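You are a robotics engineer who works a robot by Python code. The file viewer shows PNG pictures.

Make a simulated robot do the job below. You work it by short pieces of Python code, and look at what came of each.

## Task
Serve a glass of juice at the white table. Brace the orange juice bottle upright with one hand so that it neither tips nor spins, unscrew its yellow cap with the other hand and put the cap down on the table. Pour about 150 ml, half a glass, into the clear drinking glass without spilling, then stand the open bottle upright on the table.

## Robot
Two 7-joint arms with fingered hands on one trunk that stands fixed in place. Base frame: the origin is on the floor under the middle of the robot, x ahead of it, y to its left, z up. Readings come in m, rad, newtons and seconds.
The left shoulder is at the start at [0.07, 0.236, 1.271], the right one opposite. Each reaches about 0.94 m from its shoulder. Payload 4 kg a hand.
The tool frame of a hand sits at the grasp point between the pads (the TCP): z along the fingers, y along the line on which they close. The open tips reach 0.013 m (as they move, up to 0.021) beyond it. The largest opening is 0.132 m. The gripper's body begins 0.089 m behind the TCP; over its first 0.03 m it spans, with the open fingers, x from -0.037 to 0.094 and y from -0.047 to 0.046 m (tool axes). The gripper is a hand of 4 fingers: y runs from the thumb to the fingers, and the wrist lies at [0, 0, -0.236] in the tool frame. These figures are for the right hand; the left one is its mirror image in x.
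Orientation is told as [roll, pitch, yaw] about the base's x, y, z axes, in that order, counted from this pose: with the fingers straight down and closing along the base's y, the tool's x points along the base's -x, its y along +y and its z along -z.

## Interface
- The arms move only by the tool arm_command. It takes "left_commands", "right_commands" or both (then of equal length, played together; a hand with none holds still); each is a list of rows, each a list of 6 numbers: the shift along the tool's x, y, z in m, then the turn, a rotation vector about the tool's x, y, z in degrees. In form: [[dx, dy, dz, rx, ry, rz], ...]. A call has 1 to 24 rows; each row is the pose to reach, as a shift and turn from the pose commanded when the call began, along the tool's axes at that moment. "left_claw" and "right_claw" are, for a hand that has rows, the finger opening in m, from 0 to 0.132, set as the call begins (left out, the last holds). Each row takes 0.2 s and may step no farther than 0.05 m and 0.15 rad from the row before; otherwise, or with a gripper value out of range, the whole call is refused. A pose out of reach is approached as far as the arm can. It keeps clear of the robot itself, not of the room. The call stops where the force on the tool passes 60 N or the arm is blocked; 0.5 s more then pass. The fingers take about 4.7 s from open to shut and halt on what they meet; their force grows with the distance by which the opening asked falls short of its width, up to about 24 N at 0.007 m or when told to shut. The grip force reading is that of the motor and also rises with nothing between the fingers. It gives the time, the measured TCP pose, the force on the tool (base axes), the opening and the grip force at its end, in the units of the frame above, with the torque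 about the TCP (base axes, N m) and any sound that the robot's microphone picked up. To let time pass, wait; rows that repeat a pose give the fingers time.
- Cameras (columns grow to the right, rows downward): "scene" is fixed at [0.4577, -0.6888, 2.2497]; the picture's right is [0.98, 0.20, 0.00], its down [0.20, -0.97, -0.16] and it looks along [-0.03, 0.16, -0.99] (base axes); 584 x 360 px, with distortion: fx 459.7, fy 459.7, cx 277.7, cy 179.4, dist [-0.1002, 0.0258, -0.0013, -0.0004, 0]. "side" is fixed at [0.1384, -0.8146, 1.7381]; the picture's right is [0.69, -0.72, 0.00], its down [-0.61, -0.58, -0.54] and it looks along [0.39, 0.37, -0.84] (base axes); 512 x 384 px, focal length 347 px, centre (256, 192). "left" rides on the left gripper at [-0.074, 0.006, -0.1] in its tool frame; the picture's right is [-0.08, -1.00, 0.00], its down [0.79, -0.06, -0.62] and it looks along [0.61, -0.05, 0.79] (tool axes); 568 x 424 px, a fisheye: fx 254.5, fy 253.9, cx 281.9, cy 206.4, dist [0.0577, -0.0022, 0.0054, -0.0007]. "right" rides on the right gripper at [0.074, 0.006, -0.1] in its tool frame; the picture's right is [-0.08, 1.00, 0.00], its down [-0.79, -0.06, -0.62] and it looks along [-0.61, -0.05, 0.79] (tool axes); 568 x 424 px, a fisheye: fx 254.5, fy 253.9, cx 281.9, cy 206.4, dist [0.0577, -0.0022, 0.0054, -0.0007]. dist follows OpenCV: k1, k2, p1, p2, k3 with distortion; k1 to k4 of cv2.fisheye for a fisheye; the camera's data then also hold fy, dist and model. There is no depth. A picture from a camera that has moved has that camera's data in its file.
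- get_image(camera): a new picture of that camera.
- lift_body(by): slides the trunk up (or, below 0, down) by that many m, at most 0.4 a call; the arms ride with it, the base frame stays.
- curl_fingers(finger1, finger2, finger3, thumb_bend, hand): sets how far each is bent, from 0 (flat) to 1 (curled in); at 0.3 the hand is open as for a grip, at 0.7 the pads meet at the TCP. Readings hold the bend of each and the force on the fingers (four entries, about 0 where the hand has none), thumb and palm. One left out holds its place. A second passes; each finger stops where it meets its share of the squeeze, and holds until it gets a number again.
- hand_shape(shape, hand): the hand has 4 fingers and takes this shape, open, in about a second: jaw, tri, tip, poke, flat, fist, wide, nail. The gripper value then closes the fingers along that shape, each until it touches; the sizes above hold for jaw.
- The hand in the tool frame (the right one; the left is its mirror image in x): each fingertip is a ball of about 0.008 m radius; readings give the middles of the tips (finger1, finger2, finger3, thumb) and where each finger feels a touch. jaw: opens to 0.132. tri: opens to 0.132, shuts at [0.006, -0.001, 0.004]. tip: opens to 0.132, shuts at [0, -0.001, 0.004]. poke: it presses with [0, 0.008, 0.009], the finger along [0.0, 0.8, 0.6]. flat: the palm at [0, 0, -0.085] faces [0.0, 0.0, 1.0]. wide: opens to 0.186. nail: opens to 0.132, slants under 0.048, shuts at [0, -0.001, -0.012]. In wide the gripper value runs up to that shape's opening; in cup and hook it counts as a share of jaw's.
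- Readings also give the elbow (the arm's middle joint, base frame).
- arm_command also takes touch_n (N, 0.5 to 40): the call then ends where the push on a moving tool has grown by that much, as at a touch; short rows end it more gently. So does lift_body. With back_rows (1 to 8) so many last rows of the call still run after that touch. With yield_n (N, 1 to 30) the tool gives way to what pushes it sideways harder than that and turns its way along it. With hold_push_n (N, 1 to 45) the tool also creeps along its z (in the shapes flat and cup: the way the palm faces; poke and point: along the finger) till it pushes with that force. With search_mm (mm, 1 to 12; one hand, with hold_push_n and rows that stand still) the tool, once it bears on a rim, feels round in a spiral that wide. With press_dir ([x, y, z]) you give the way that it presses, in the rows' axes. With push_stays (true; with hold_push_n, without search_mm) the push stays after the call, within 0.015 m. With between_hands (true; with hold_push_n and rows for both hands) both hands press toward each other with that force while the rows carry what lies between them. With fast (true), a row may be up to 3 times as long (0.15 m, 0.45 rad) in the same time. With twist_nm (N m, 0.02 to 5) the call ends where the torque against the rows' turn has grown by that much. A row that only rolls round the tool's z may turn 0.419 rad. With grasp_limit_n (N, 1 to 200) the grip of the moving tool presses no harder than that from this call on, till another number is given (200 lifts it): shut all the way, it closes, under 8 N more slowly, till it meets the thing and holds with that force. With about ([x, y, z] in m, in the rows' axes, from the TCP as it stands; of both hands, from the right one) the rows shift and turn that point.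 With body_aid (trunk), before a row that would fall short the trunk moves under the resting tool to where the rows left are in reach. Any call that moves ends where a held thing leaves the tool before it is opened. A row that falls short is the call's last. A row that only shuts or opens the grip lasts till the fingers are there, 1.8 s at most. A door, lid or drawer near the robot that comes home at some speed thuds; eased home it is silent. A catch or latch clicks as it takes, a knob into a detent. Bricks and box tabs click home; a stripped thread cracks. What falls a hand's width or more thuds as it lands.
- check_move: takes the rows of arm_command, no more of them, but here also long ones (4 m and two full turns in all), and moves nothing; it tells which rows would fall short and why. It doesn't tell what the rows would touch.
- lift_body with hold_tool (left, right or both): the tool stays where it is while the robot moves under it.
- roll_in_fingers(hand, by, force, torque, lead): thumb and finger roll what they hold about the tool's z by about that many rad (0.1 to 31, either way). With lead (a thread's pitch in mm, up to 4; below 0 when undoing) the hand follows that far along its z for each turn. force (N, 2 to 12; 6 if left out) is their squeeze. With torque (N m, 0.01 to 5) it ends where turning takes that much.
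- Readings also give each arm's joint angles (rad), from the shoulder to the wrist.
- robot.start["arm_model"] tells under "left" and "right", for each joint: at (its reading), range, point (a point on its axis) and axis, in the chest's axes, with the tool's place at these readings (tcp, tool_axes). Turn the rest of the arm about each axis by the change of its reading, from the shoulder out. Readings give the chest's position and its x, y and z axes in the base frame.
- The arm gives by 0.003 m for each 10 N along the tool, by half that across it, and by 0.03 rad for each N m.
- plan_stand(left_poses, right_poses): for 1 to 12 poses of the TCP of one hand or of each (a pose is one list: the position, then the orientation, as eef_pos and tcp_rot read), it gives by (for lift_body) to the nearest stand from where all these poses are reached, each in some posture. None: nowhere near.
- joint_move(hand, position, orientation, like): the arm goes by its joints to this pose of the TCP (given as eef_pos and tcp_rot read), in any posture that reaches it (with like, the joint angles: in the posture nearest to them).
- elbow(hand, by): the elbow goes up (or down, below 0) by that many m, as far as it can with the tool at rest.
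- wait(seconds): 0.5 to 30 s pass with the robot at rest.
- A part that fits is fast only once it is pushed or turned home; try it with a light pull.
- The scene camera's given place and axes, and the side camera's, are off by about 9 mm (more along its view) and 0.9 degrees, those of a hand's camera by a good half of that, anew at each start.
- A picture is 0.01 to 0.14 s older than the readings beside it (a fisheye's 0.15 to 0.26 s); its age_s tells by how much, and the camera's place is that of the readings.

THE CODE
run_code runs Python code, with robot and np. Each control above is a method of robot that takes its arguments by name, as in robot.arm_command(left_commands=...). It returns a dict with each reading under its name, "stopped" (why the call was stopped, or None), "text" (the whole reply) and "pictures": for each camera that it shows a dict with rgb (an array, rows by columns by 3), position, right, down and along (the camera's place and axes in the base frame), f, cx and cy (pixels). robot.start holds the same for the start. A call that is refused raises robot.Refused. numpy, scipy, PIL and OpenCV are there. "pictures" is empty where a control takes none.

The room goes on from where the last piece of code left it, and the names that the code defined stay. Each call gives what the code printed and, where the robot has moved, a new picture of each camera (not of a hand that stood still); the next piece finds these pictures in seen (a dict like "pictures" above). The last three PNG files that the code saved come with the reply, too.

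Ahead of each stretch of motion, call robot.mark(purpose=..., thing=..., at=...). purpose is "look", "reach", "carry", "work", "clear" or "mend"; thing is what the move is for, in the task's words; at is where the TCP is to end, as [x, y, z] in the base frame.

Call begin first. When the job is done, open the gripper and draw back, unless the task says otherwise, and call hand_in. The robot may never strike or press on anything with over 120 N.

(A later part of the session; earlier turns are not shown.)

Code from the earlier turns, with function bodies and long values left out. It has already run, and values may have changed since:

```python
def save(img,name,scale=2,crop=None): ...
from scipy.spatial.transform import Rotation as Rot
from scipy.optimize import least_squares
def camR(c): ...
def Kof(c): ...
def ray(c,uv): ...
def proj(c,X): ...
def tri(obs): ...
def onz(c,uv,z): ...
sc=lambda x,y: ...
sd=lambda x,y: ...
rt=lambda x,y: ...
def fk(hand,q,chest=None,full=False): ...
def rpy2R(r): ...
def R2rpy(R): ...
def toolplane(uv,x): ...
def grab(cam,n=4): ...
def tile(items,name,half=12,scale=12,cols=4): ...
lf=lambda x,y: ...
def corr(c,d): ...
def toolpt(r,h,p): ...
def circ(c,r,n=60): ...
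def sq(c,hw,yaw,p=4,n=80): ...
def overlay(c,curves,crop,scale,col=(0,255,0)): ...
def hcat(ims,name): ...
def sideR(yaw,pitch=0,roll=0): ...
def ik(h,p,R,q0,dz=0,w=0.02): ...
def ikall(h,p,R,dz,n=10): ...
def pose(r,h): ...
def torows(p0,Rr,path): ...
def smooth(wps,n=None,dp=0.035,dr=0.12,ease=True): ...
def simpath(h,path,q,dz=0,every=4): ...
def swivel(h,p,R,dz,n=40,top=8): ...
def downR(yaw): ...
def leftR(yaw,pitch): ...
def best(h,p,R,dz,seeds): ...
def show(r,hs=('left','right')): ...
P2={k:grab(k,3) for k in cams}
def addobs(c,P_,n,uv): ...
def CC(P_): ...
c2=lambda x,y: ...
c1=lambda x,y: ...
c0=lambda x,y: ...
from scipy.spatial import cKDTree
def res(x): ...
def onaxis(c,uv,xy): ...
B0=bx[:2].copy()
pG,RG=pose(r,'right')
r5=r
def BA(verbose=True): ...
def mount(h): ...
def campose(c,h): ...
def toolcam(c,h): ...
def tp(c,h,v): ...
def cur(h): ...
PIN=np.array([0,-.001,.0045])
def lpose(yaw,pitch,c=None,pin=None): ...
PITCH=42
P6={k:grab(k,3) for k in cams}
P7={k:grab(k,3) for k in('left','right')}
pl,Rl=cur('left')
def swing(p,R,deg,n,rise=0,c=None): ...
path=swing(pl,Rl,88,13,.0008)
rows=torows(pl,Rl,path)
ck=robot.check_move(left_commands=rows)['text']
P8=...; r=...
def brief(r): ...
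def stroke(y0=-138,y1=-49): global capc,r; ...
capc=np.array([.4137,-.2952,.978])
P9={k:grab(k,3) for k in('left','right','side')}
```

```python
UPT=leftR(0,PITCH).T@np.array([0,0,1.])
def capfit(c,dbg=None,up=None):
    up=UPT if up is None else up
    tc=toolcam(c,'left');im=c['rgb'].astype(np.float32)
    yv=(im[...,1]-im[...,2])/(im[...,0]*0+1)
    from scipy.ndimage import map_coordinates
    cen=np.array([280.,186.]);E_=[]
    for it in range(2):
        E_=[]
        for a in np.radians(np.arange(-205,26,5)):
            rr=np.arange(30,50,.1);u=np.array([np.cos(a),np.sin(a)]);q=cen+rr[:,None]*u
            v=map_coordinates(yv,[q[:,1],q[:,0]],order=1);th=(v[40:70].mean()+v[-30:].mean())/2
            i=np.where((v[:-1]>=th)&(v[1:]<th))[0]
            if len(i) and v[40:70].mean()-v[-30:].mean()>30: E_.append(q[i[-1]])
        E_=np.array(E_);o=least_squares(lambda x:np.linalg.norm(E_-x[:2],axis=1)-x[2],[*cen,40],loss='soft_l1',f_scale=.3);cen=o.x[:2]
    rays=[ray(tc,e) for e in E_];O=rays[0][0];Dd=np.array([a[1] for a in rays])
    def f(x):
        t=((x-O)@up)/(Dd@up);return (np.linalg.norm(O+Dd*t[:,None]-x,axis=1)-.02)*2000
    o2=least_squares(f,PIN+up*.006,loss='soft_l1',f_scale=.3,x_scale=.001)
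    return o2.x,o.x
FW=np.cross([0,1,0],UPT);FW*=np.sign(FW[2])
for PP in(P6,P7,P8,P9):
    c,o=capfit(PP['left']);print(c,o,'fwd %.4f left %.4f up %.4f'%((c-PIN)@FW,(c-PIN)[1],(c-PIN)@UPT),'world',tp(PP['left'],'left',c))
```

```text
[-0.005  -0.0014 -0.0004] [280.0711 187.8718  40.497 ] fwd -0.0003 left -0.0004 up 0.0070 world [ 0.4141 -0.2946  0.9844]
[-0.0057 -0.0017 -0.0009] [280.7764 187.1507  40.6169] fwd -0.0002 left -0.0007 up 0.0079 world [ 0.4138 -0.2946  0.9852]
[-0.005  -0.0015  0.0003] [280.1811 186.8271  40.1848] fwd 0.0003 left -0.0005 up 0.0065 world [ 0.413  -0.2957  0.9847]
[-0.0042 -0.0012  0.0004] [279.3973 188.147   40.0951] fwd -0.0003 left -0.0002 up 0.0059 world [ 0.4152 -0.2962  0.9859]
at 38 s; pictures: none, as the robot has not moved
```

```python
CEN=PIN+np.array([0,-.0004,0])
def swingrows(deg,n,cen,shift=np.zeros(3),up=None,Rfix=np.zeros(3)):
    up=UPT if up is None else up
    v=np.ones(n);v[0]=v[-1]=.5;t=np.cumsum(v)/v.sum();rows=[]
    for u in t:
        Q=Rot.from_rotvec(up*np.radians(deg)*u)*Rot.from_rotvec(Rfix*u)
        rows.append([float(a) for a in np.r_[cen+shift*u-Q.apply(cen),np.degrees(Q.as_rotvec())]])
    return rows
def stroke(deg=88):
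    global r
    r=robot.arm_command(left_commands=[[0]*6],left_claw=0.052);brief(r)
    g=grab('left',3);c,o=capfit(g);e=c-CEN;print('cap off: fwd %.4f left %.4f up %.4f'%(e@FW,e[1],e@UPT),tp(g,'left',c))
    sh=e-UPT*(e@UPT)+UPT*np.clip(e@UPT-.0065,-.001,.001)
    if np.linalg.norm(sh)>.004: return False
    rows=swingrows(-deg,12,CEN,sh)
    ck=robot.check_move(left_commands=rows)['text']
    if 'every row' not in ck: print(ck);return False
    r=robot.arm_command(left_commands=rows);brief(r)
    g=grab('left',3);c,o=capfit(g);e=c-CEN;print('cap off: fwd %.4f left %.4f up %.4f'%(e@FW,e[1],e@UPT),tp(g,'left',c))
    eh=e-UPT*(e@UPT)
    if r['stopped'] or np.linalg.norm(eh)>.0025: return False
    r=robot.arm_command(left_commands=[[0]*6],left_claw=0.025);brief(r)
    rows=swingrows(deg,12,CEN+eh*.7,UPT*.0008)
    ck=robot.check_move(left_commands=rows)['text']
    if 'every row' not in ck: print(ck);return False
    r=robot.arm_command(left_commands=rows,twist_nm=0.9);brief(r)
    return r['stopped'] is None
def pull():
    global r
    rows=[[float(a) for a in np.r_[UPT*z,0,0,0]] for z in(.001,.002,.003,.004,.005,.007,.010,.014,.018,.022)]
    r=robot.arm_command(left_commands=rows,touch_n=3);show(r)
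ok=stroke();print(ok,r['left_eef_pos'],r['left_tcp_rot'])
if ok: pull()
P10={k:grab(k,3) for k in('left','right','side')}
save(P10['left']['rgb'],'a.png',4,(170,110,390,270))
hcat([overlay(c,[],(168,145,208,195),10) for c in(P6['side'],P9['side'],P10['side'])],'b.png')
```

```text
t 40.2 None | L F [0.3, -0.7, -0.3] T [0.01, -0.01, 0.01] w 0.0528 [0.0, 0.0, 0.1, 0.1, 0.1, 0.0] | R F [-1.8, -1.2, -4.8] T [-0.02, 0.02, 0.01] {}
cap off: fwd -0.0010 left -0.0028 up 0.0055 [ 0.4126 -0.2972  0.9855]
t 43.1 None | L F [0.1, 0.6, 1.3] T [0.03, 0.04, 0.01] w 0.0526 [0.1, 0.1, 0.0, 0.0, 0.1, 0.0] | R F [-1.2, -0.2, -6.3] T [-0.04, 0.01, 0.02] {}
cap off: fwd -0.0004 left -0.0013 up 0.0083 [ 0.4122 -0.2945  0.9865]
t 44.4 None | L F [-0.4, 0.0, -0.2] T [0.02, 0.03, -0.02] w 0.0358 [0.1, 21.5, 0.0, 0.0, 22.1, 0.0] | R F [0.7, -0.1, -4.1] T [0.03, 0.06, 0.02] {}
t 47.2 None | L F [1.5, -1.3, -0.1] T [0.01, -0.07, -0.05] w 0.0358 [0.0, 22.2, 0.0, 0.0, 22.2, 0.0] | R F [-2.5, 1.7, -3.2] T [-0.12, -0.03, 0.08] {}
True [0.412, -0.2952, 0.9803] [-0.011, -0.833, -0.865]
t 48.3 stopped stopped in row 3 (left hand): the force on the tool changed by as much as was asked; the commanded pose now lies on the row's line, as far along as the tool got chest z 1.1706
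left pos [0.4116, -0.2912, 0.9801] rot [-0.008, -0.833, -0.867] F [1.3, -1.1, 0.6] T [-0.02, -0.03, -0.03] w 0.0357 gf 23.6
   ff [0.1, 22.1, 0.1, 0.0, 22.1, 0.0] tips [[-0.0234, 0.0777, 0.0039], [-0.0003, 0.0241, 0.0039], [0.0229, 0.078, 0.0043], [0.0002, -0.0267, 0.0031]] q [2.262, -0.302, -1.916, 1.901, -0.67, -0.374, -1.749] elb [0.3269, 0.1022, 1.3716]
right pos [0.4071, -0.302, 0.8401] rot [0.03, 1.389, -2.781] F [-0.6, -0.1, -7.8] T [-0.19, -0.04, 0.02] w 0.066 gf 24.1
   ff [8.0, 8.1, 8.0, 0.1, 25.5, 0.1] tips [[0.0225, 0.0393, 0.0049], [0.0, 0.0394, 0.0051], [-0.0227, 0.0388, 0.0049], [0.0001, -0.0444, 0.0036]] q [-0.59, -0.098, 0.78, 2.292, -1.047, 0.007, 1.922] elb [-0.1062, -0.2228, 0.8713]
   left_touch [None, [-0.0003, 0.0183, 0.0041], None, [0.0006, -0.0214, 0.0034]]
   right_touch [[0.0229, 0.0337, 0.0049], [0.0002, 0.0334, 0.006], [-0.0227, 0.0327, 0.0053], [0.0003, -0.0387, 0.0041]]
   left joints allow a turn about the tool's z of [0.0, -5.236]
   stopped in row 3 (left hand) the force on the tool changed by as much as was asked; the commanded pose now lies on the row's line, as far along as the tool got
at 48 s; pictures: scene, side, a.png, b.png
```

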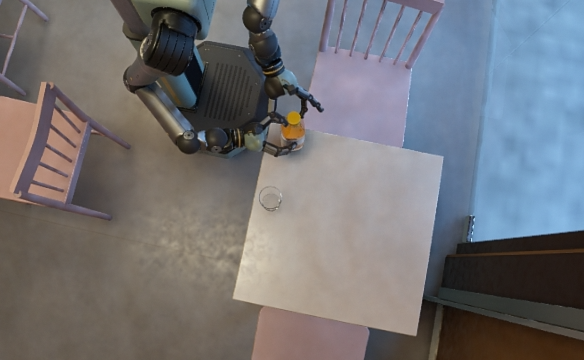

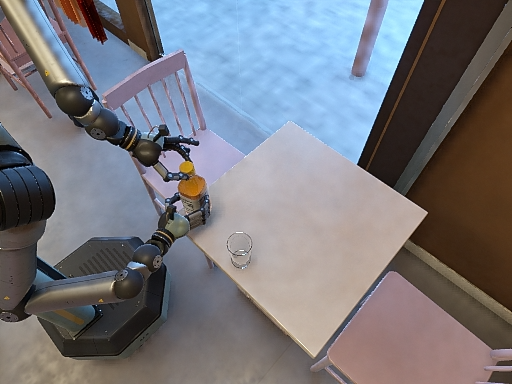

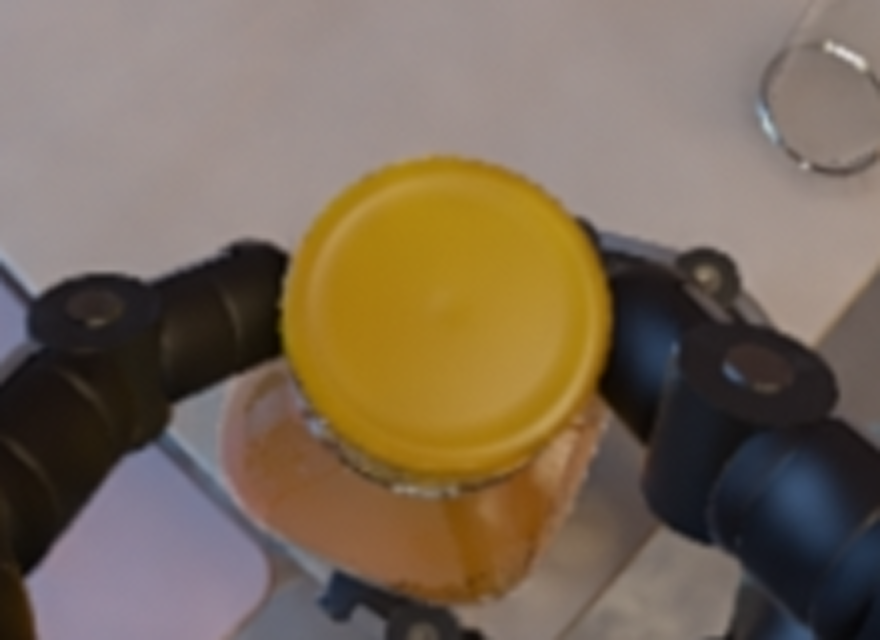

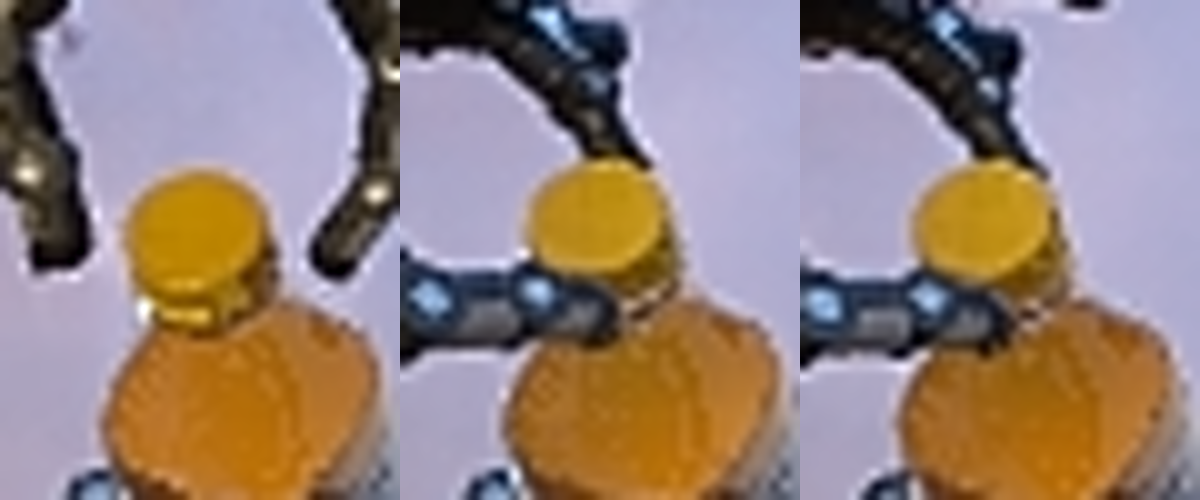

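```python
def stroke(deg=88):
    global r
    r=robot.arm_command(left_commands=[[0]*6],left_claw=0.052);brief(r)
    g=grab('left',3);c,o=capfit(g);e=c-CEN;print('cap off: fwd %.4f left %.4f up %.4f'%(e@FW,e[1],e@UPT),tp(g,'left',c))
    sh=e-UPT*(e@UPT)+UPT*np.clip(e@UPT-.0058,-.001,.003)
    if np.linalg.norm(sh)>.006: return False
    rows=swingrows(-deg,12,CEN,sh)
    ck=robot.check_move(left_commands=rows)['text']
    if 'every row' not in ck: print(ck);return False
    r=robot.arm_command(left_commands=rows);brief(r)
    g=grab('left',3);c,o=capfit(g);e=c-CEN;print('cap off: fwd %.4f left %.4f up %.4f'%(e@FW,e[1],e@UPT),tp(g,'left',c))
    LOG.append((g,grab('side',3)))
    eh=e-UPT*(e@UPT)
    if r['stopped'] or np.linalg.norm(eh)>.003: return False
    r=robot.arm_command(left_commands=[[0]*6],left_claw=0.025);brief(r)
    rows=swingrows(deg,12,CEN+eh*.7,UPT*.0008)
    ck=robot.check_move(left_commands=rows)['text']
    if 'every row' not in ck: print(ck);return False
    r=robot.arm_command(left_commands=rows,twist_nm=0.9);brief(r)
    return r['stopped'] is None
LOG=[]
def pull():
    global r
    rows=[[float(a) for a in np.r_[UPT*z,0,0,0]] for z in(.001,.002,.003,.004,.005,.007,.010,.014,.018,.022)]
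    r=robot.arm_command(left_commands=rows,touch_n=4.5);show(r)
ok=stroke();print(ok,r['left_eef_pos'],r['left_tcp_rot'])
if ok: pull()
P11={k:grab(k,3) for k in('left','right','side')}
save(P11['left']['rgb'],'a.png',4,(170,110,390,270))
hcat([overlay(c,[],(168,145,208,195),10) for c in(P6['side'],LOG[-1][1],P11['side'])],'b.png')
```

```text
t 50.0 None | L F [0.8, 0.0, -0.1] T [0.02, 0.02, 0.02] w 0.0527 [0.0, 0.1, 0.0, 0.0, 0.0, 0.0] | R F [-0.5, -0.1, -9.4] T [-0.07, 0.05, 0.0] {}
cap off: fwd 0.0007 left 0.0003 up 0.0079 [ 0.4138 -0.2955  0.9867]
t 53.0 None | L F [-0.1, 0.0, -0.5] T [0.0, 0.02, -0.03] w 0.0515 [0.0, 0.0, 0.0, 0.1, 0.0, 0.0] | R F [0.2, -1.1, -6.1] T [-0.02, -0.01, -0.02] {}
cap off: fwd -0.0014 left -0.0019 up 0.0071 [ 0.4156 -0.2933  0.9891]
t 54.5 None | L F [-0.3, 1.9, 0.3] T [-0.03, -0.02, 0.03] w 0.0346 [0.0, 22.8, 0.0, 0.0, 24.0, 0.0] | R F [0.8, -1.3, -5.6] T [0.07, 0.09, -0.06] {}
t 57.4 None | L F [1.0, -0.6, -0.6] T [-0.02, -0.02, 0.01] w 0.0346 [0.1, 23.1, 0.0, 0.0, 23.5, 0.1] | R F [-1.7, 1.3, -5.8] T [-0.06, 0.02, 0.0] {}
True [0.4152, -0.2907, 0.9834] [-0.009, -0.836, -0.861]
t 59.9 stopped None chest z 1.172
left pos [0.4163, -0.2917, 1.0052] rot [-0.006, -0.835, -0.865] F [0.0, 0.5, -0.4] T [0.03, -0.01, 0.0] w 0.0346 gf 23.6
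   ff [0.0, 23.2, 0.0, 0.1, 23.3, 0.0] tips [[-0.023, 0.0796, 0.0039], [-0.0002, 0.0235, 0.0053], [0.0227, 0.079, 0.0034], [0.0007, -0.0268, 0.0031]] q [2.3, -0.271, -1.88, 1.899, -0.689, -0.323, -1.749] elb [0.3205, 0.115, 1.3817]
right pos [0.4064, -0.3023, 0.8391] rot [0.002, 1.39, -2.806] F [-0.8, -0.8, -6.3] T [-0.03, 0.03, -0.03] w 0.0667 gf 24.6
   ff [8.3, 8.5, 7.4, 0.0, 24.1, 0.0] tips [[0.0232, 0.0382, 0.0051], [0.0002, 0.0373, 0.0049], [-0.0231, 0.0385, 0.0043], [0.0003, -0.0464, 0.0046]] q [-0.59, -0.099, 0.78, 2.292, -1.047, 0.007, 1.925] elb [-0.1062, -0.2228, 0.8713]
   left_touch [None, [-0.0008, 0.0185, 0.0048], None, [-0.0003, -0.0211, 0.0031]]
   right_touch [[0.0228, 0.033, 0.0058], [0.0001, 0.0335, 0.005], [-0.0221, 0.033, 0.0049], [0.0004, -0.0398, 0.0039]]
   left joints allow a turn about the tool's z of [0.175, -5.061]
at 60 s; pictures: scene, left, side, a.png, b.png
```

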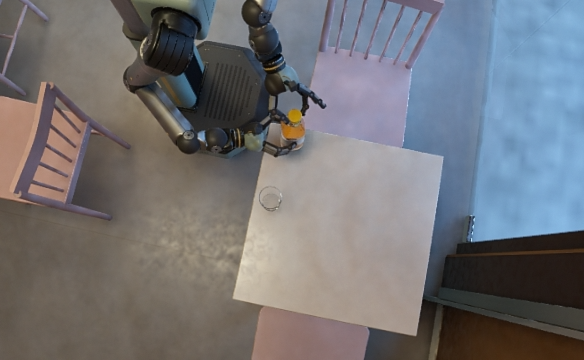

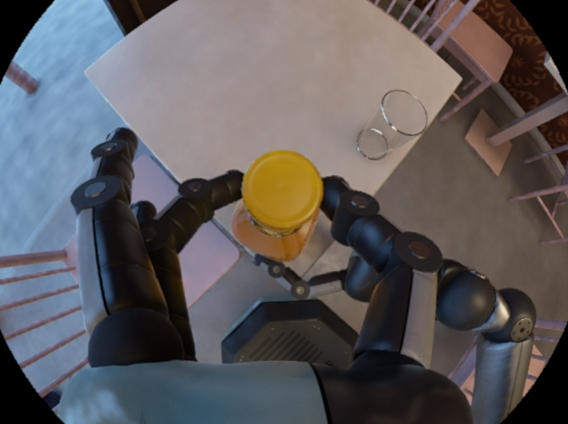

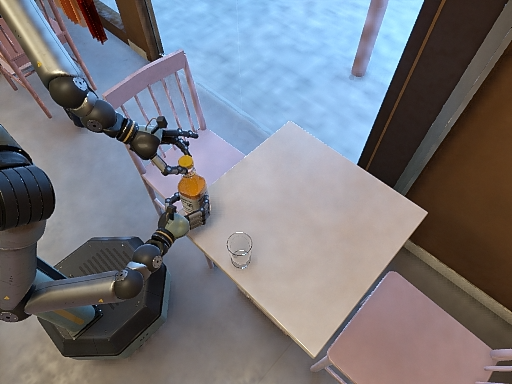

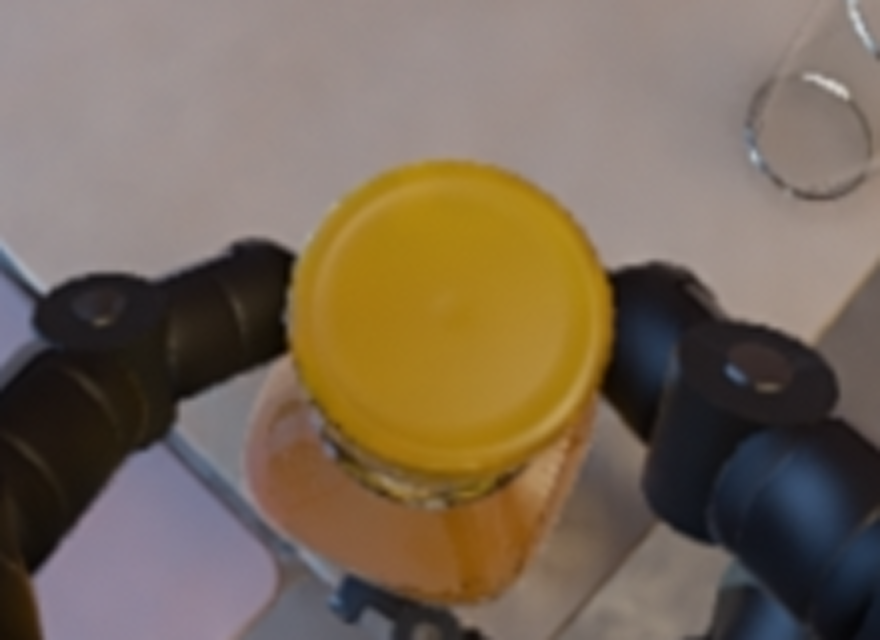

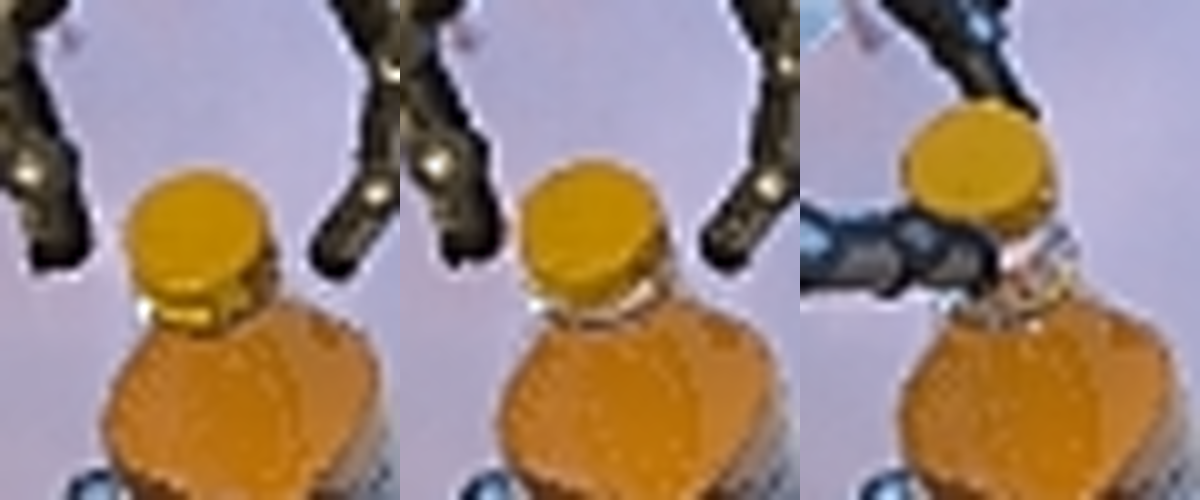

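```python
print(r5['left_bend'],r5['left_fingertips'],r['left_bend'],r['left_fingertips'])
print(capfit(P11['left']))
pl,Rl=cur('left')
def lR(yaw,pitch,roll): return sideR(yaw,pitch,roll)@np.diag([-1.,-1,1])
for xy,yaw in[((.535,-.305),-70),((.54,-.305),-78),((.55,-.31),-62),((.56,-.31),-65)]:
    Rp=lR(yaw,46,8);c=np.array([*xy,.7495+.013]);pp=c-Rp@PIN
    tips=np.array(r['left_fingertips'])@Rp.T+pp
    path=smooth([(pl,Rl),(pl+[.025,0,.012],Rl),(pp+[-.005,0,.20],lR(yaw*.7-15,43,2)),(pp+[0,0,.08],Rp),(pp,Rp)],n=14)
    print(xy,yaw,tips[:,2]-.008-.7495,robot.check_move(left_commands=torows(pl,Rl,path))['text'].split('\n')[0])
```

```text
[0.09, 0.3, 0.09, 0.26] [[-0.0225, 0.0941, -0.0045], [-0.0004, 0.0741, 0.0052], [0.0229, 0.0944, -0.0056], [0.0002, -0.076, 0.0031]] [0.24, 0.61, 0.25, 0.59] [[-0.023, 0.0796, 0.0039], [-0.0002, 0.0235, 0.0053], [0.0227, 0.079, 0.0034], [0.0007, -0.0268, 0.0031]]
(array([-0.0039, -0.0025, -0.0011]), array([282.1208, 189.9677,  40.1589]))
(0.535, -0.305) -70 [0.0325 0.008  0.0013 0.0019] every row is in reach
(0.54, -0.305) -78 [0.0325 0.008  0.0013 0.0019] every row is in reach
(0.55, -0.31) -62 [0.0325 0.008  0.0013 0.0019] every row is in reach
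(0.56, -0.31) -65 [0.0325 0.008  0.0013 0.0019] every row is in reach
at 60 s; pictures: scene, side
```

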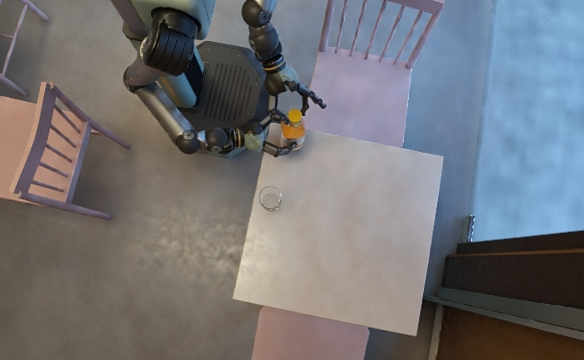

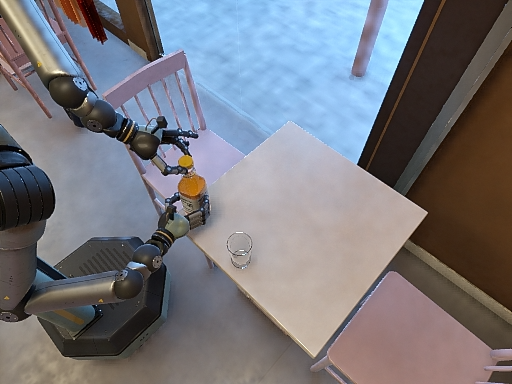

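```python
Rp=lR(-72,46,8.5);c=np.array([.555,-.315,.7495+.012]);pp=c-Rp@PIN
robot.mark(purpose='carry',thing='yellow cap',at=[float(v) for v in pp])
path=smooth([(pl,Rl),(pl+[.03,0,.012],lR(-53,42,0)),(pl+[.095,-.008,.004],lR(-60,43,2)),(pp+[-.004,0,.17],lR(-68,45,5)),(pp+[0,0,.012],Rp)],n=15)
rows=torows(pl,Rl,path);ck=robot.check_move(left_commands=rows)['text'];print(ck)
if 'every row' in ck:
    r=robot.arm_command(left_commands=rows);show(r,['left'])
    if r['stopped'] is None:
        pl,Rl=cur('left');print(pl,pp)
        rows=torows(pl,Rl,[(pl-[0,0,z],Rl) for z in(.004,.007,.009,.0105,.012,.0135,.015,.0165,.018)])
        r=robot.arm_command(left_commands=rows,touch_n=2.0);show(r,['left'])
P12={k:grab(k,3) for k in('left','right','side')}
save(P12['right']['rgb'],'a.png',2)
```

```text
every row is in reach
left fingertips at the last pose, as now bent (base frame): [[0.635, -0.306, 0.801], [0.579, -0.308, 0.776], [0.628, -0.273, 0.769], [0.532, -0.322, 0.77]]
t 63.6 stopped None chest z 1.1702
left pos [0.5565, -0.3111, 0.7751] rot [0.207, -0.76, -1.396] F [-0.5, 0.0, -0.5] T [-0.03, 0.01, -0.02] w 0.0345 gf 23.3
   ff [0.0, 23.3, 0.1, 0.0, 23.3, 0.1] tips [[-0.023, 0.0796, 0.0039], [-0.0002, 0.0235, 0.0053], [0.0227, 0.079, 0.0034], [0.0007, -0.0268, 0.0031]] q [1.621, -0.304, -2.278, 1.227, -0.22, -0.145, -2.8] elb [0.3936, 0.1092, 1.1644]
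   left_touch [None, [-0.0007, 0.0188, 0.0045], None, [0.0003, -0.0208, 0.0029]]
   right_touch [[0.0232, 0.0329, 0.005], [-0.0004, 0.0322, 0.0042], [-0.0231, 0.0333, 0.0047], [-0.0006, -0.0396, 0.0046]]
   left joints allow a turn about the tool's z of [0.349, -4.014]
[ 0.5551 -0.3123  0.7762] [ 0.5545 -0.3119  0.7648]
t 64.8 stopped stopped in row 4 (left hand): the force on the tool changed by as much as was asked; the commanded pose now lies on the row's line, as far along as the tool got chest z 1.1702
left pos [0.5553, -0.311, 0.7679] rot [0.206, -0.759, -1.394] F [-0.2, -0.3, 1.4] T [0.01, 0.02, 0.01] w 0.0346 gf 24.3
   ff [0.0, 24.3, 0.0, 0.0, 25.4, 0.1] tips [[-0.023, 0.0796, 0.0039], [-0.0002, 0.0235, 0.0053], [0.0227, 0.079, 0.0034], [0.0007, -0.0268, 0.0031]] q [1.604, -0.309, -2.286, 1.213, -0.213, -0.148, -2.805] elb [0.3951, 0.1056, 1.1567]
   left_touch [None, [0.0, 0.0195, 0.0053], None, [-0.0007, -0.0208, 0.0044]]
   right_touch [[0.0219, 0.0326, 0.0047], [0.0002, 0.0332, 0.0046], [-0.0225, 0.033, 0.0051], [0.0006, -0.0396, 0.0044]]
   left joints allow a turn about the tool's z of [0.349, -4.014]
   stopped in row 4 (left hand) the force on the tool changed by as much as was asked; the commanded pose now lies on the row's line, as far along as the tool got
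at 65 s; pictures: scene, left, side, a.png
```

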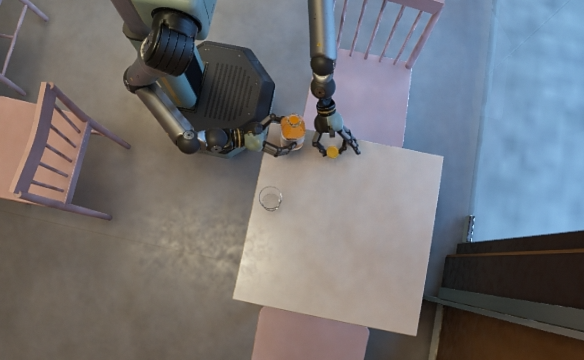

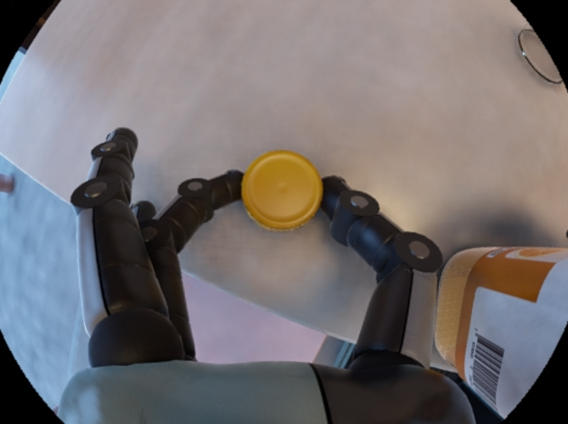

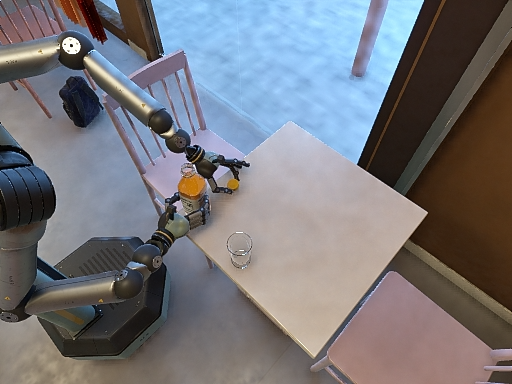

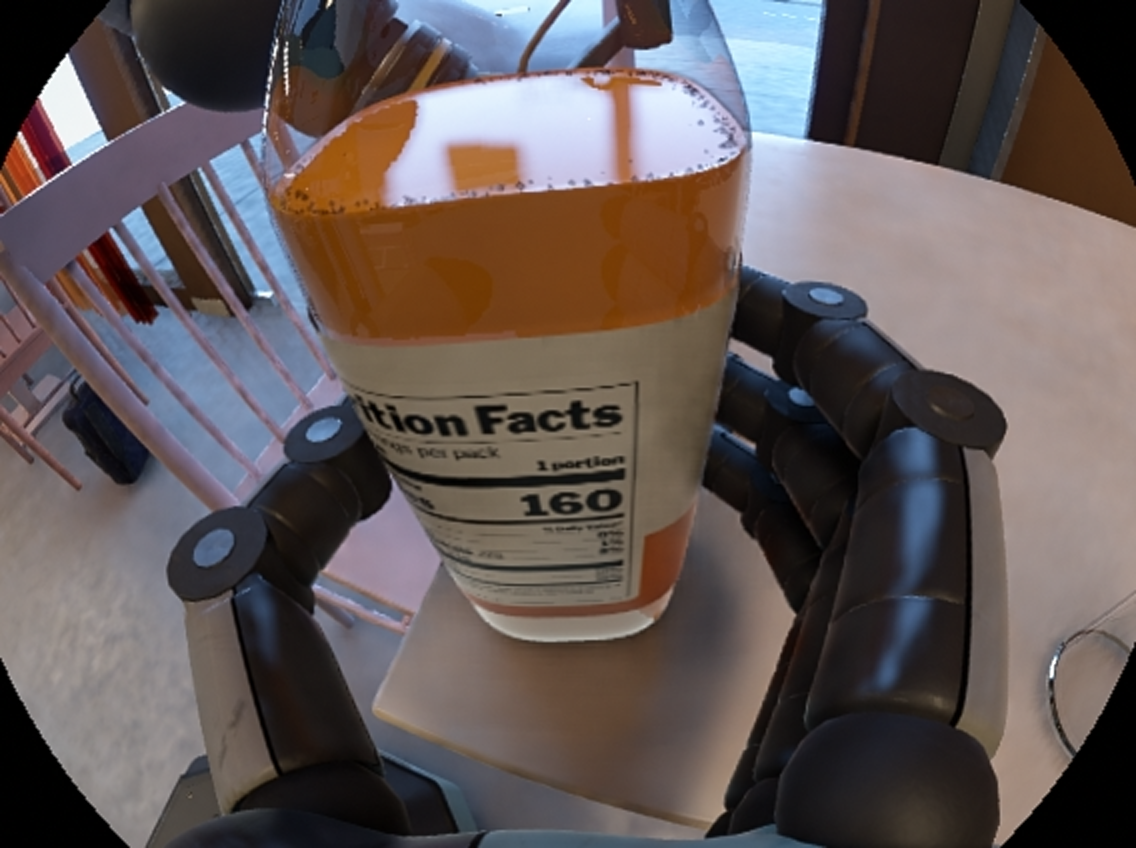

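```python
robot.mark(purpose='clear',thing='yellow cap',at=[.53,-.305,.885])
r=robot.arm_command(left_commands=[[0]*6],left_claw=0.058);show(r,['left'])
ZT=.7495;HM=.2338;RM=.016
hs=np.array([0.002,.008,.15,.156,.165,.177,.191,.206,.212,HM]);hw=np.array([.031,.036,.036,.0356,.0337,.0293,.0236,.0175,.016,.016]);pw=np.array([3.6,3.6,3.6,3.5,3.2,2.8,2.4,2,2,2])
g=np.mgrid[-.037:.037:.001,-.037:.037:.001,.002:HM:.001].reshape(3,-1).T+.0005
w_=np.interp(g[:,2],hs,hw);p_=np.interp(g[:,2],hs,pw)
VOX=g[(abs(g[:,0])/w_)**p_+(abs(g[:,1])/w_)**p_<1]
V0=(VOX[:,2]<.155).sum()/1000;print('total',len(VOX)/1000,'juice',V0)
def capac(th,head=0):
    t=np.radians(th);zz=(VOX[:,2]-HM)*np.cos(t)-(VOX[:,0]-RM)*np.sin(t);m=zz<head;return m.sum()/1000,VOX[m,2].mean()
for th in range(50,86,2): print(th,np.round(capac(th),3),round(capac(th,.003)[0]),round(capac(th,.006)[0]))
# glass: fit rim and base circles from the nearest views
G=np.array([.3882,-.5160]);C6=CC(P6);C8=CC(P8);C2=CC(P2)
cu=[circ([*G,.8663],.0345),circ([*G,.7538],.0285)]
hcat([overlay(C6['left'],[],(125,35,215,140),7),overlay(C8['left'],[],(350,65,445,165),7)],'a.png')
hcat([overlay(C6['left'],cu,(125,35,215,140),7),overlay(C8['left'],cu,(350,65,445,165),7)],'b.png')
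```

```text
t 66.5 stopped None chest z 1.1687
left pos [0.556, -0.3111, 0.771] rot [0.203, -0.762, -1.39] F [2.0, 1.0, 5.2] T [-0.06, 0.18, -0.01] w 0.0635 gf 0.0
   ff [0.0, 0.0, 0.0, 0.0, 5.3, 0.0] tips [[-0.0229, 0.1016, -0.0115], [-0.0002, 0.0368, 0.0053], [0.0229, 0.099, -0.0092], [0.0003, -0.0443, 0.0037]] q [1.606, -0.307, -2.285, 1.213, -0.211, -0.143, -2.803] elb [0.393, 0.1062, 1.1621]
   left_mean force [0.92, 0.37, 2.71]
   left_touch [None, None, None, [0.0064, -0.0498, 0.0132]]
   right_mean force [-0.31, -0.34, -6.22]
   right_touch [[0.023, 0.0322, 0.0045], [0.0005, 0.032, 0.0051], [-0.0226, 0.0324, 0.0053], [-0.0004, -0.0395, 0.0033]]
   left joints allow a turn about the tool's z of [0.349, -4.014]
total 886.244 juice 722.932
50 [868.478   0.095] 874 877
52 [865.846   0.095] 872 876
54 [862.098   0.094] 870 875
56 [856.94    0.094] 866 873
58 [850.13    0.093] 861 870
60 [841.662   0.092] 854 865
62 [831.438   0.091] 846 858
64 [819.212   0.09 ] 835 850
66 [804.602   0.089] 822 839
68 [786.916   0.088] 807 826
70 [765.4     0.086] 788 810
72 [738.806   0.085] 765 789
74 [705.274   0.083] 735 764
76 [661.74    0.082] 698 730
78 [604.558   0.081] 646 685
80 [539.846   0.081] 583 626
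82 [473.616   0.082] 517 560
84 [407.402   0.083] 450 494
at 67 s; pictures: scene, left, side, a.png, b.png
```

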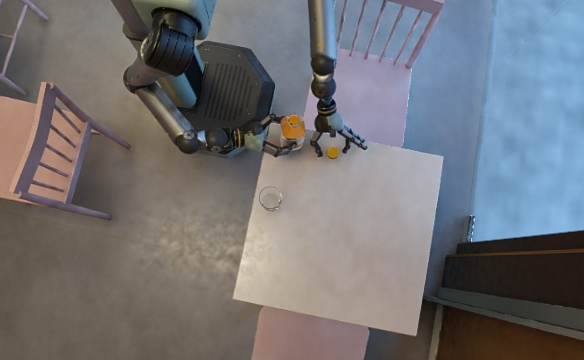

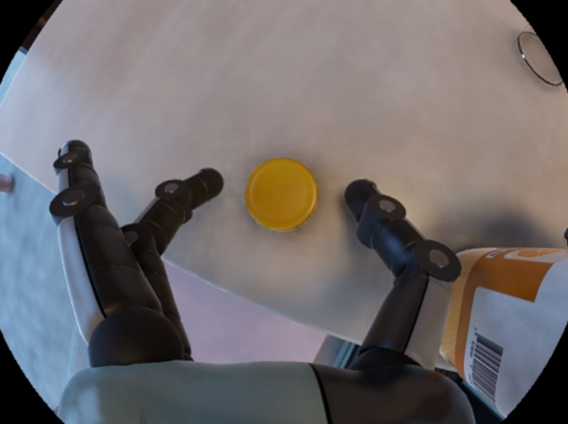

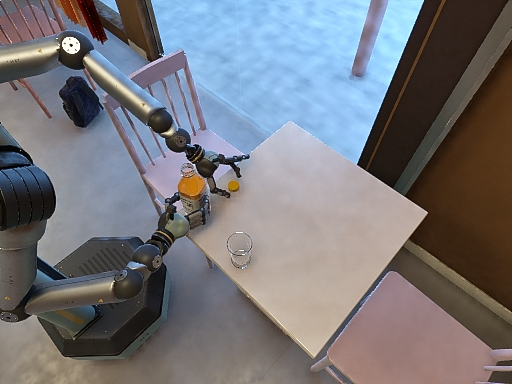

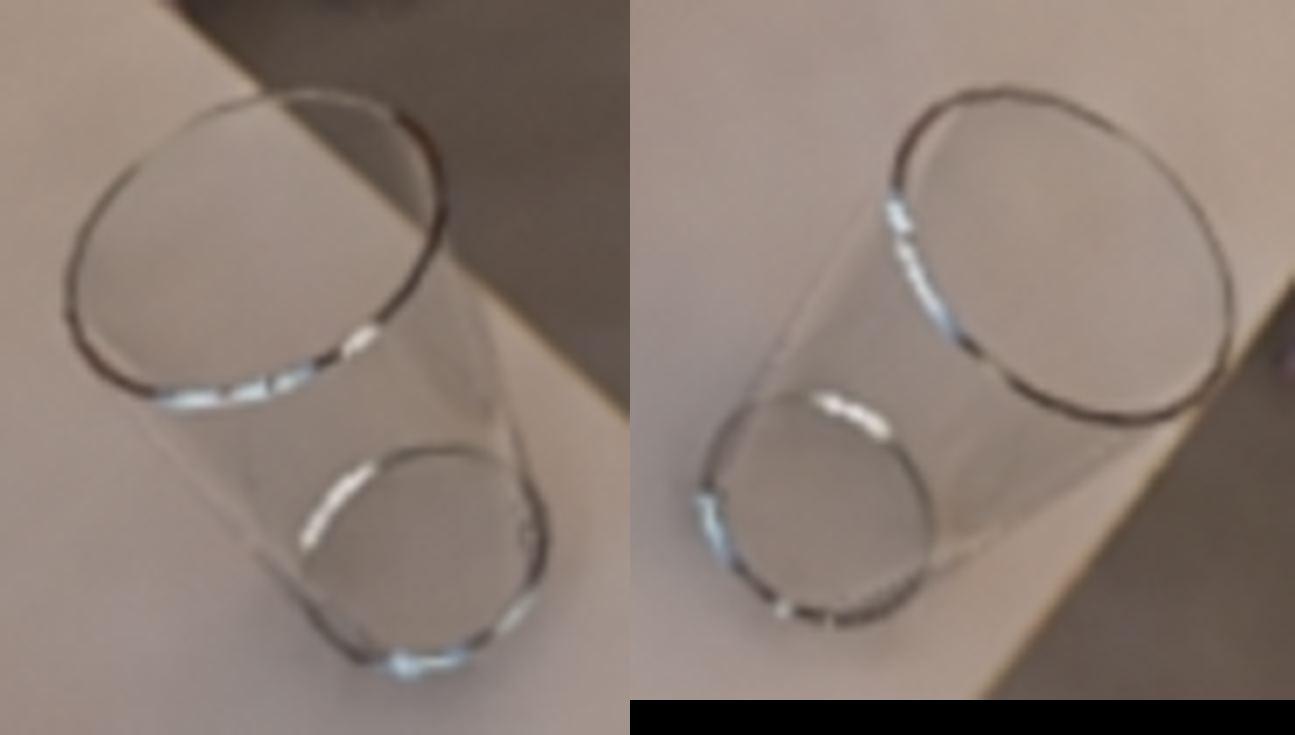

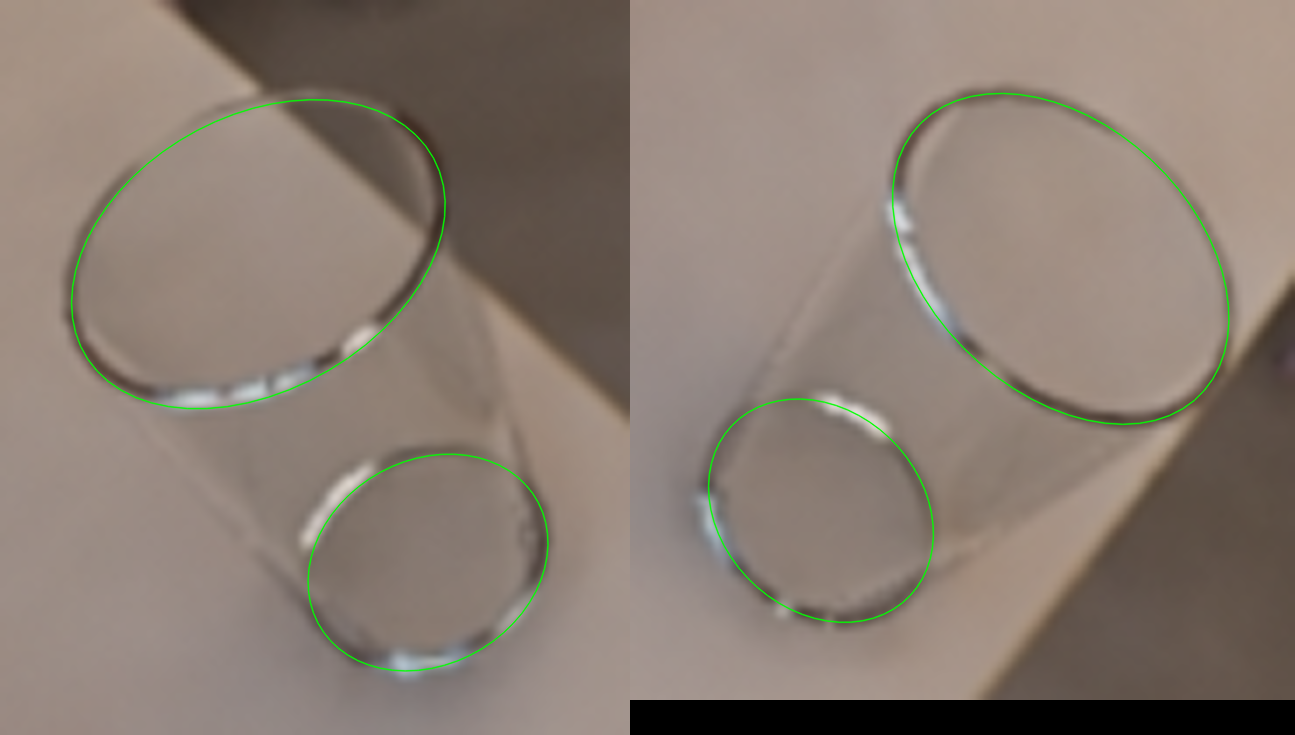

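```python
pr,Rr=cur('right');pl,Rl=cur('left')
PSI=np.radians(19.2);fwd=np.array([np.cos(PSI),np.sin(PSI),0]);pdir=np.array([-np.sin(PSI),np.cos(PSI),0]);ez=np.array([0,0,1.])
Rb0=np.array([pdir,-fwd,ez]).T            # bottle frame upright: x toward the pour side
RTB=RG.T@Rb0; pTB=RG.T@(np.r_[B0,ZT]-np.array([.5533,-.7724,.8393]))+[0,-.0003,0]; print(pTB)
def tcp_from_bottle(pb,Rb): R=Rb@RTB.T;return pb-R@pTB,R
def bottle_from_tcp(p,R): return p+R@pTB,R@RTB
LIP=np.array([RM,0,HM])
def pourpose(th,off=None,z=None):
    if off is None: off=np.interp(th,[0,15,30,45,55],[-.085,-.06,-.035,-.017,-.012])
    if z is None: z=np.interp(th,[0,15,30,40,50,55,65,72,80],[1.12,1.085,1.027,.986,.947,.930,.903,.892,.889])
    Rb=Rot.from_rotvec(-fwd*np.radians(th)).as_matrix()@Rb0
    lip=np.r_[G,z]+pdir*off
    return tcp_from_bottle(lip-Rb@LIP,Rb)
hs2=np.array([0,.008,.15,.156,.165,.177,.191,.206,.213,.215,.218,HM]);hw2=np.array([.031,.037,.037,.0366,.0347,.0303,.0246,.0185,.0215,.0215,.019,.0178]);pw2=np.array([3.6,3.6,3.6,3.5,3.2,2.8,2.4,2,2,2,2,2])
BS=np.vstack([sq([0,0,h],np.interp(h,hs2,hw2),0,np.interp(h,hs2,pw2),33) for h in np.r_[np.arange(0,HM,.004),.214,HM]])
def handpts(tips,sg):
    out=[]
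    for t in tips:
        b=np.array([t[0],np.sign(t[1])*.035,-.095]);m=np.array([t[0],np.sign(t[1])*max(.055,abs(t[1])*.75),-.05])
        for u in np.linspace(0,1,5): out+=[[*(b+(m-b)*u),.013],[*(m+(np.array(t)-m)*u),.011]]
    out+=[[0,0,z,.05] for z in(-.12,-.15)]+[[0,0,z,.042] for z in(-.18,-.21,-.236,-.27,-.31)]+[[sg*.078,.006,-.103,.022],[sg*.055,0,-.125,.018],[-sg*.05,0,-.17,.022]]
    return np.array(out)
def dglass(Q):
    rr=np.linalg.norm(Q[:,:2]-G,axis=1)-.0357;dz=Q[:,2]-.867
    return np.where((rr<0)&(dz<0),np.maximum(rr,dz),np.hypot(np.maximum(rr,0),np.maximum(dz,0)))
HR=handpts(r['right_fingertips'],1);HL=handpts(r['left_fingertips'],-1)
def clear(pathR,pathL=None):
    for i,(p,R) in enumerate(pathR):
        pb,Rb=bottle_from_tcp(p,R);Q=BS@Rb.T+pb;H=HR[:,:3]@R.T+p
        t='%2d tcp %s tilt %.1f bottle-glass %.3f bottle-table %.3f hand-glass %.3f hand-table %.3f'%(i,np.round(p,3),np.degrees(np.arccos(Rb[2,2])),dglass(Q).min(),Q[:,2].min()-ZT,(dglass(H)-HR[:,3]).min(),(H[:,2]-HR[:,3]).min()-ZT)
        if pathL:
            L=HL[:,:3]@pathL[i][1].T+pathL[i][0];t+=' left-bottle %.3f left-table %.3f'%((cKDTree(np.vstack([Q,H])).query(L)[0]-HL[:,3]).min(),(L[:,2]-HL[:,3]).min()-ZT)
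        print(t)
Rup=pourpose(0)[1]
pathR=smooth([(pr,Rr),(pr+[.002,-.008,.05],Rup),(np.array([.43,-.385,.965]),Rup),(np.array([.46,-.51,.988]),Rup),(np.array([.445,-.595,.98]),pourpose(4)[1]),pourpose(15),pourpose(30),pourpose(40),pourpose(50)],n=24)
RLv=leftR(-108,12);pLv=np.array([.53,-.315,.885])
pathL=smooth([(pl,Rl),(pl+[0,.003,.04],Rl),(np.array([.55,-.31,.86]),lR(-85,34,5)),(pLv,RLv)],n=18);pathL+=[pathL[-1]]*6
clear(pathR,pathL)
rowsR=torows(pr,Rr,pathR);rowsL=torows(pl,Rl,pathL)
print(robot.check_move(right_commands=rowsR,left_commands=rowsL)['text'])
clear([pourpose(t) for t in(55,60,65,70,75,80,85)])
print(robot.check_move(right_commands=rowsR[1::2]+torows(pr,Rr,[pourpose(t) for t in(55,60,65,70,75,80,85)]))['text'])
```

```text
[-0.0869 -0.0036  0.0245]
 0 tcp [ 0.405 -0.303  0.85 ] tilt 0.3 bottle-glass 0.143 bottle-table 0.011 hand-glass 0.095 hand-table 0.060 left-bottle 0.025 left-table 0.009
 1 tcp [ 0.405 -0.306  0.871] tilt 0.2 bottle-glass 0.140 bottle-table 0.032 hand-glass 0.092 hand-table 0.081 left-bottle 0.025 left-table 0.024
 2 tcp [ 0.407 -0.313  0.896] tilt nan bottle-glass 0.134 bottle-table 0.056 hand-glass 0.087 hand-table 0.105 left-bottle 0.026 left-table 0.041
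 3 tcp [ 0.411 -0.327  0.919] tilt nan bottle-glass 0.121 bottle-table 0.080 hand-glass 0.080 hand-table 0.129 left-bottle 0.027 left-table 0.054
 4 tcp [ 0.418 -0.347  0.941] tilt nan bottle-glass 0.102 bottle-table 0.101 hand-glass 0.075 hand-table 0.150 left-bottle 0.032 left-table 0.066
 5 tcp [ 0.425 -0.37   0.958] tilt nan bottle-glass 0.082 bottle-table 0.118 hand-glass 0.074 hand-table 0.167 left-bottle 0.044 left-table 0.077
 6 tcp [ 0.432 -0.392  0.968] tilt nan bottle-glass 0.064 bottle-table 0.128 hand-glass 0.076 hand-table 0.177 left-bottle 0.056 left-table 0.086
 7 tcp [ 0.44  -0.417  0.975] tilt nan bottle-glass 0.050 bottle-table 0.135 hand-glass 0.081 hand-table 0.184 left-bottle 0.068 left-table 0.092
 8 tcp [ 0.448 -0.443  0.981] tilt nan bottle-glass 0.041 bottle-table 0.142 hand-glass 0.086 hand-table 0.190 left-bottle 0.086 left-table 0.096
 9 tcp [ 0.455 -0.471  0.985] tilt nan bottle-glass 0.036 bottle-table 0.146 hand-glass 0.090 hand-table 0.195 left-bottle 0.109 left-table 0.098
10 tcp [ 0.46  -0.498  0.988] tilt nan bottle-glass 0.034 bottle-table 0.148 hand-glass 0.092 hand-table 0.197 left-bottle 0.134 left-table 0.099
11 tcp [ 0.459 -0.526  0.988] tilt 0.7 bottle-glass 0.032 bottle-table 0.148 hand-glass 0.095 hand-table 0.197 left-bottle 0.162 left-table 0.101
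12 tcp [ 0.455 -0.555  0.986] tilt 2.0 bottle-glass 0.030 bottle-table 0.145 hand-glass 0.100 hand-table 0.195 left-bottle 0.192 left-table 0.102
13 tcp [ 0.449 -0.582  0.982] tilt 3.3 bottle-glass 0.034 bottle-table 0.141 hand-glass 0.103 hand-table 0.192 left-bottle 0.222 left-table 0.104
14 tcp [ 0.44  -0.604  0.977] tilt 6.3 bottle-glass 0.042 bottle-table 0.134 hand-glass 0.096 hand-table 0.186 left-bottle 0.248 left-table 0.104
15 tcp [ 0.423 -0.623  0.961] tilt 11.7 bottle-glass 0.053 bottle-table 0.117 hand-glass 0.079 hand-table 0.171 left-bottle 0.271 left-table 0.104
16 tcp [ 0.418 -0.63   0.946] tilt 17.1 bottle-glass 0.061 bottle-table 0.100 hand-glass 0.064 hand-table 0.156 left-bottle 0.276 left-table 0.103
17 tcp [ 0.419 -0.633  0.932] tilt 22.5 bottle-glass 0.062 bottle-table 0.086 hand-glass 0.052 hand-table 0.142 left-bottle 0.271 left-table 0.100
18 tcp [ 0.42  -0.635  0.918] tilt 27.9 bottle-glass 0.060 bottle-table 0.072 hand-glass 0.043 hand-table 0.129 left-bottle 0.264 left-table 0.100
19 tcp [ 0.422 -0.638  0.904] tilt 33.3 bottle-glass 0.055 bottle-table 0.060 hand-glass 0.041 hand-table 0.116 left-bottle 0.259 left-table 0.100
20 tcp [ 0.423 -0.642  0.891] tilt 38.7 bottle-glass 0.048 bottle-table 0.050 hand-glass 0.046 hand-table 0.102 left-bottle 0.256 left-table 0.100
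21 tcp [ 0.424 -0.645  0.88 ] tilt 44.1 bottle-glass 0.039 bottle-table 0.042 hand-glass 0.052 hand-table 0.086 left-bottle 0.246 left-table 0.100
22 tcp [ 0.425 -0.648  0.873] tilt 48.1 bottle-glass 0.031 bottle-table 0.037 hand-glass 0.057 hand-table 0.076 left-bottle 0.238 left-table 0.100
23 tcp [ 0.425 -0.649  0.87 ] tilt 50.0 bottle-glass 0.029 bottle-table 0.036 hand-glass 0.059 hand-table 0.071 left-bottle 0.235 left-table 0.100
every row is in reach
left fingertips at the last pose, as now bent (base frame): [[0.628, -0.342, 0.907], [0.563, -0.332, 0.881], [0.628, -0.334, 0.862], [0.487, -0.305, 0.882]]
right fingertips at the last pose, as now bent (base frame): [[0.438, -0.652, 0.913], [0.44, -0.67, 0.898], [0.441, -0.687, 0.883], [0.422, -0.618, 0.834]]
 0 tcp [ 0.427 -0.652  0.864] tilt 55.0 bottle-glass 0.023 bottle-table 0.034 hand-glass 0.066 hand-table 0.062
 1 tcp [ 0.428 -0.657  0.862] tilt 60.0 bottle-glass 0.020 bottle-table 0.036 hand-glass 0.073 hand-table 0.056
 2 tcp [ 0.43  -0.661  0.86 ] tilt 65.0 bottle-glass 0.015 bottle-table 0.039 hand-glass 0.069 hand-table 0.052
 3 tcp [ 0.431 -0.664  0.865] tilt 70.0 bottle-glass 0.013 bottle-table 0.049 hand-glass 0.067 hand-table 0.054
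 4 tcp [ 0.431 -0.666  0.873] tilt 75.0 bottle-glass 0.013 bottle-table 0.063 hand-glass 0.067 hand-table 0.060
 5 tcp [ 0.432 -0.667  0.884] tilt 80.0 bottle-glass 0.013 bottle-table 0.080 hand-glass 0.067 hand-table 0.069
 6 tcp [ 0.432 -0.667  0.896] tilt 85.0 bottle-glass 0.015 bottle-table 0.099 hand-glass 0.069 hand-table 0.080
every row is in reach
right fingertips at the last pose, as now bent (base frame): [[0.436, -0.646, 0.936], [0.44, -0.668, 0.934], [0.442, -0.691, 0.932], [0.436, -0.661, 0.85]]
at 67 s; pictures: scene, side
```

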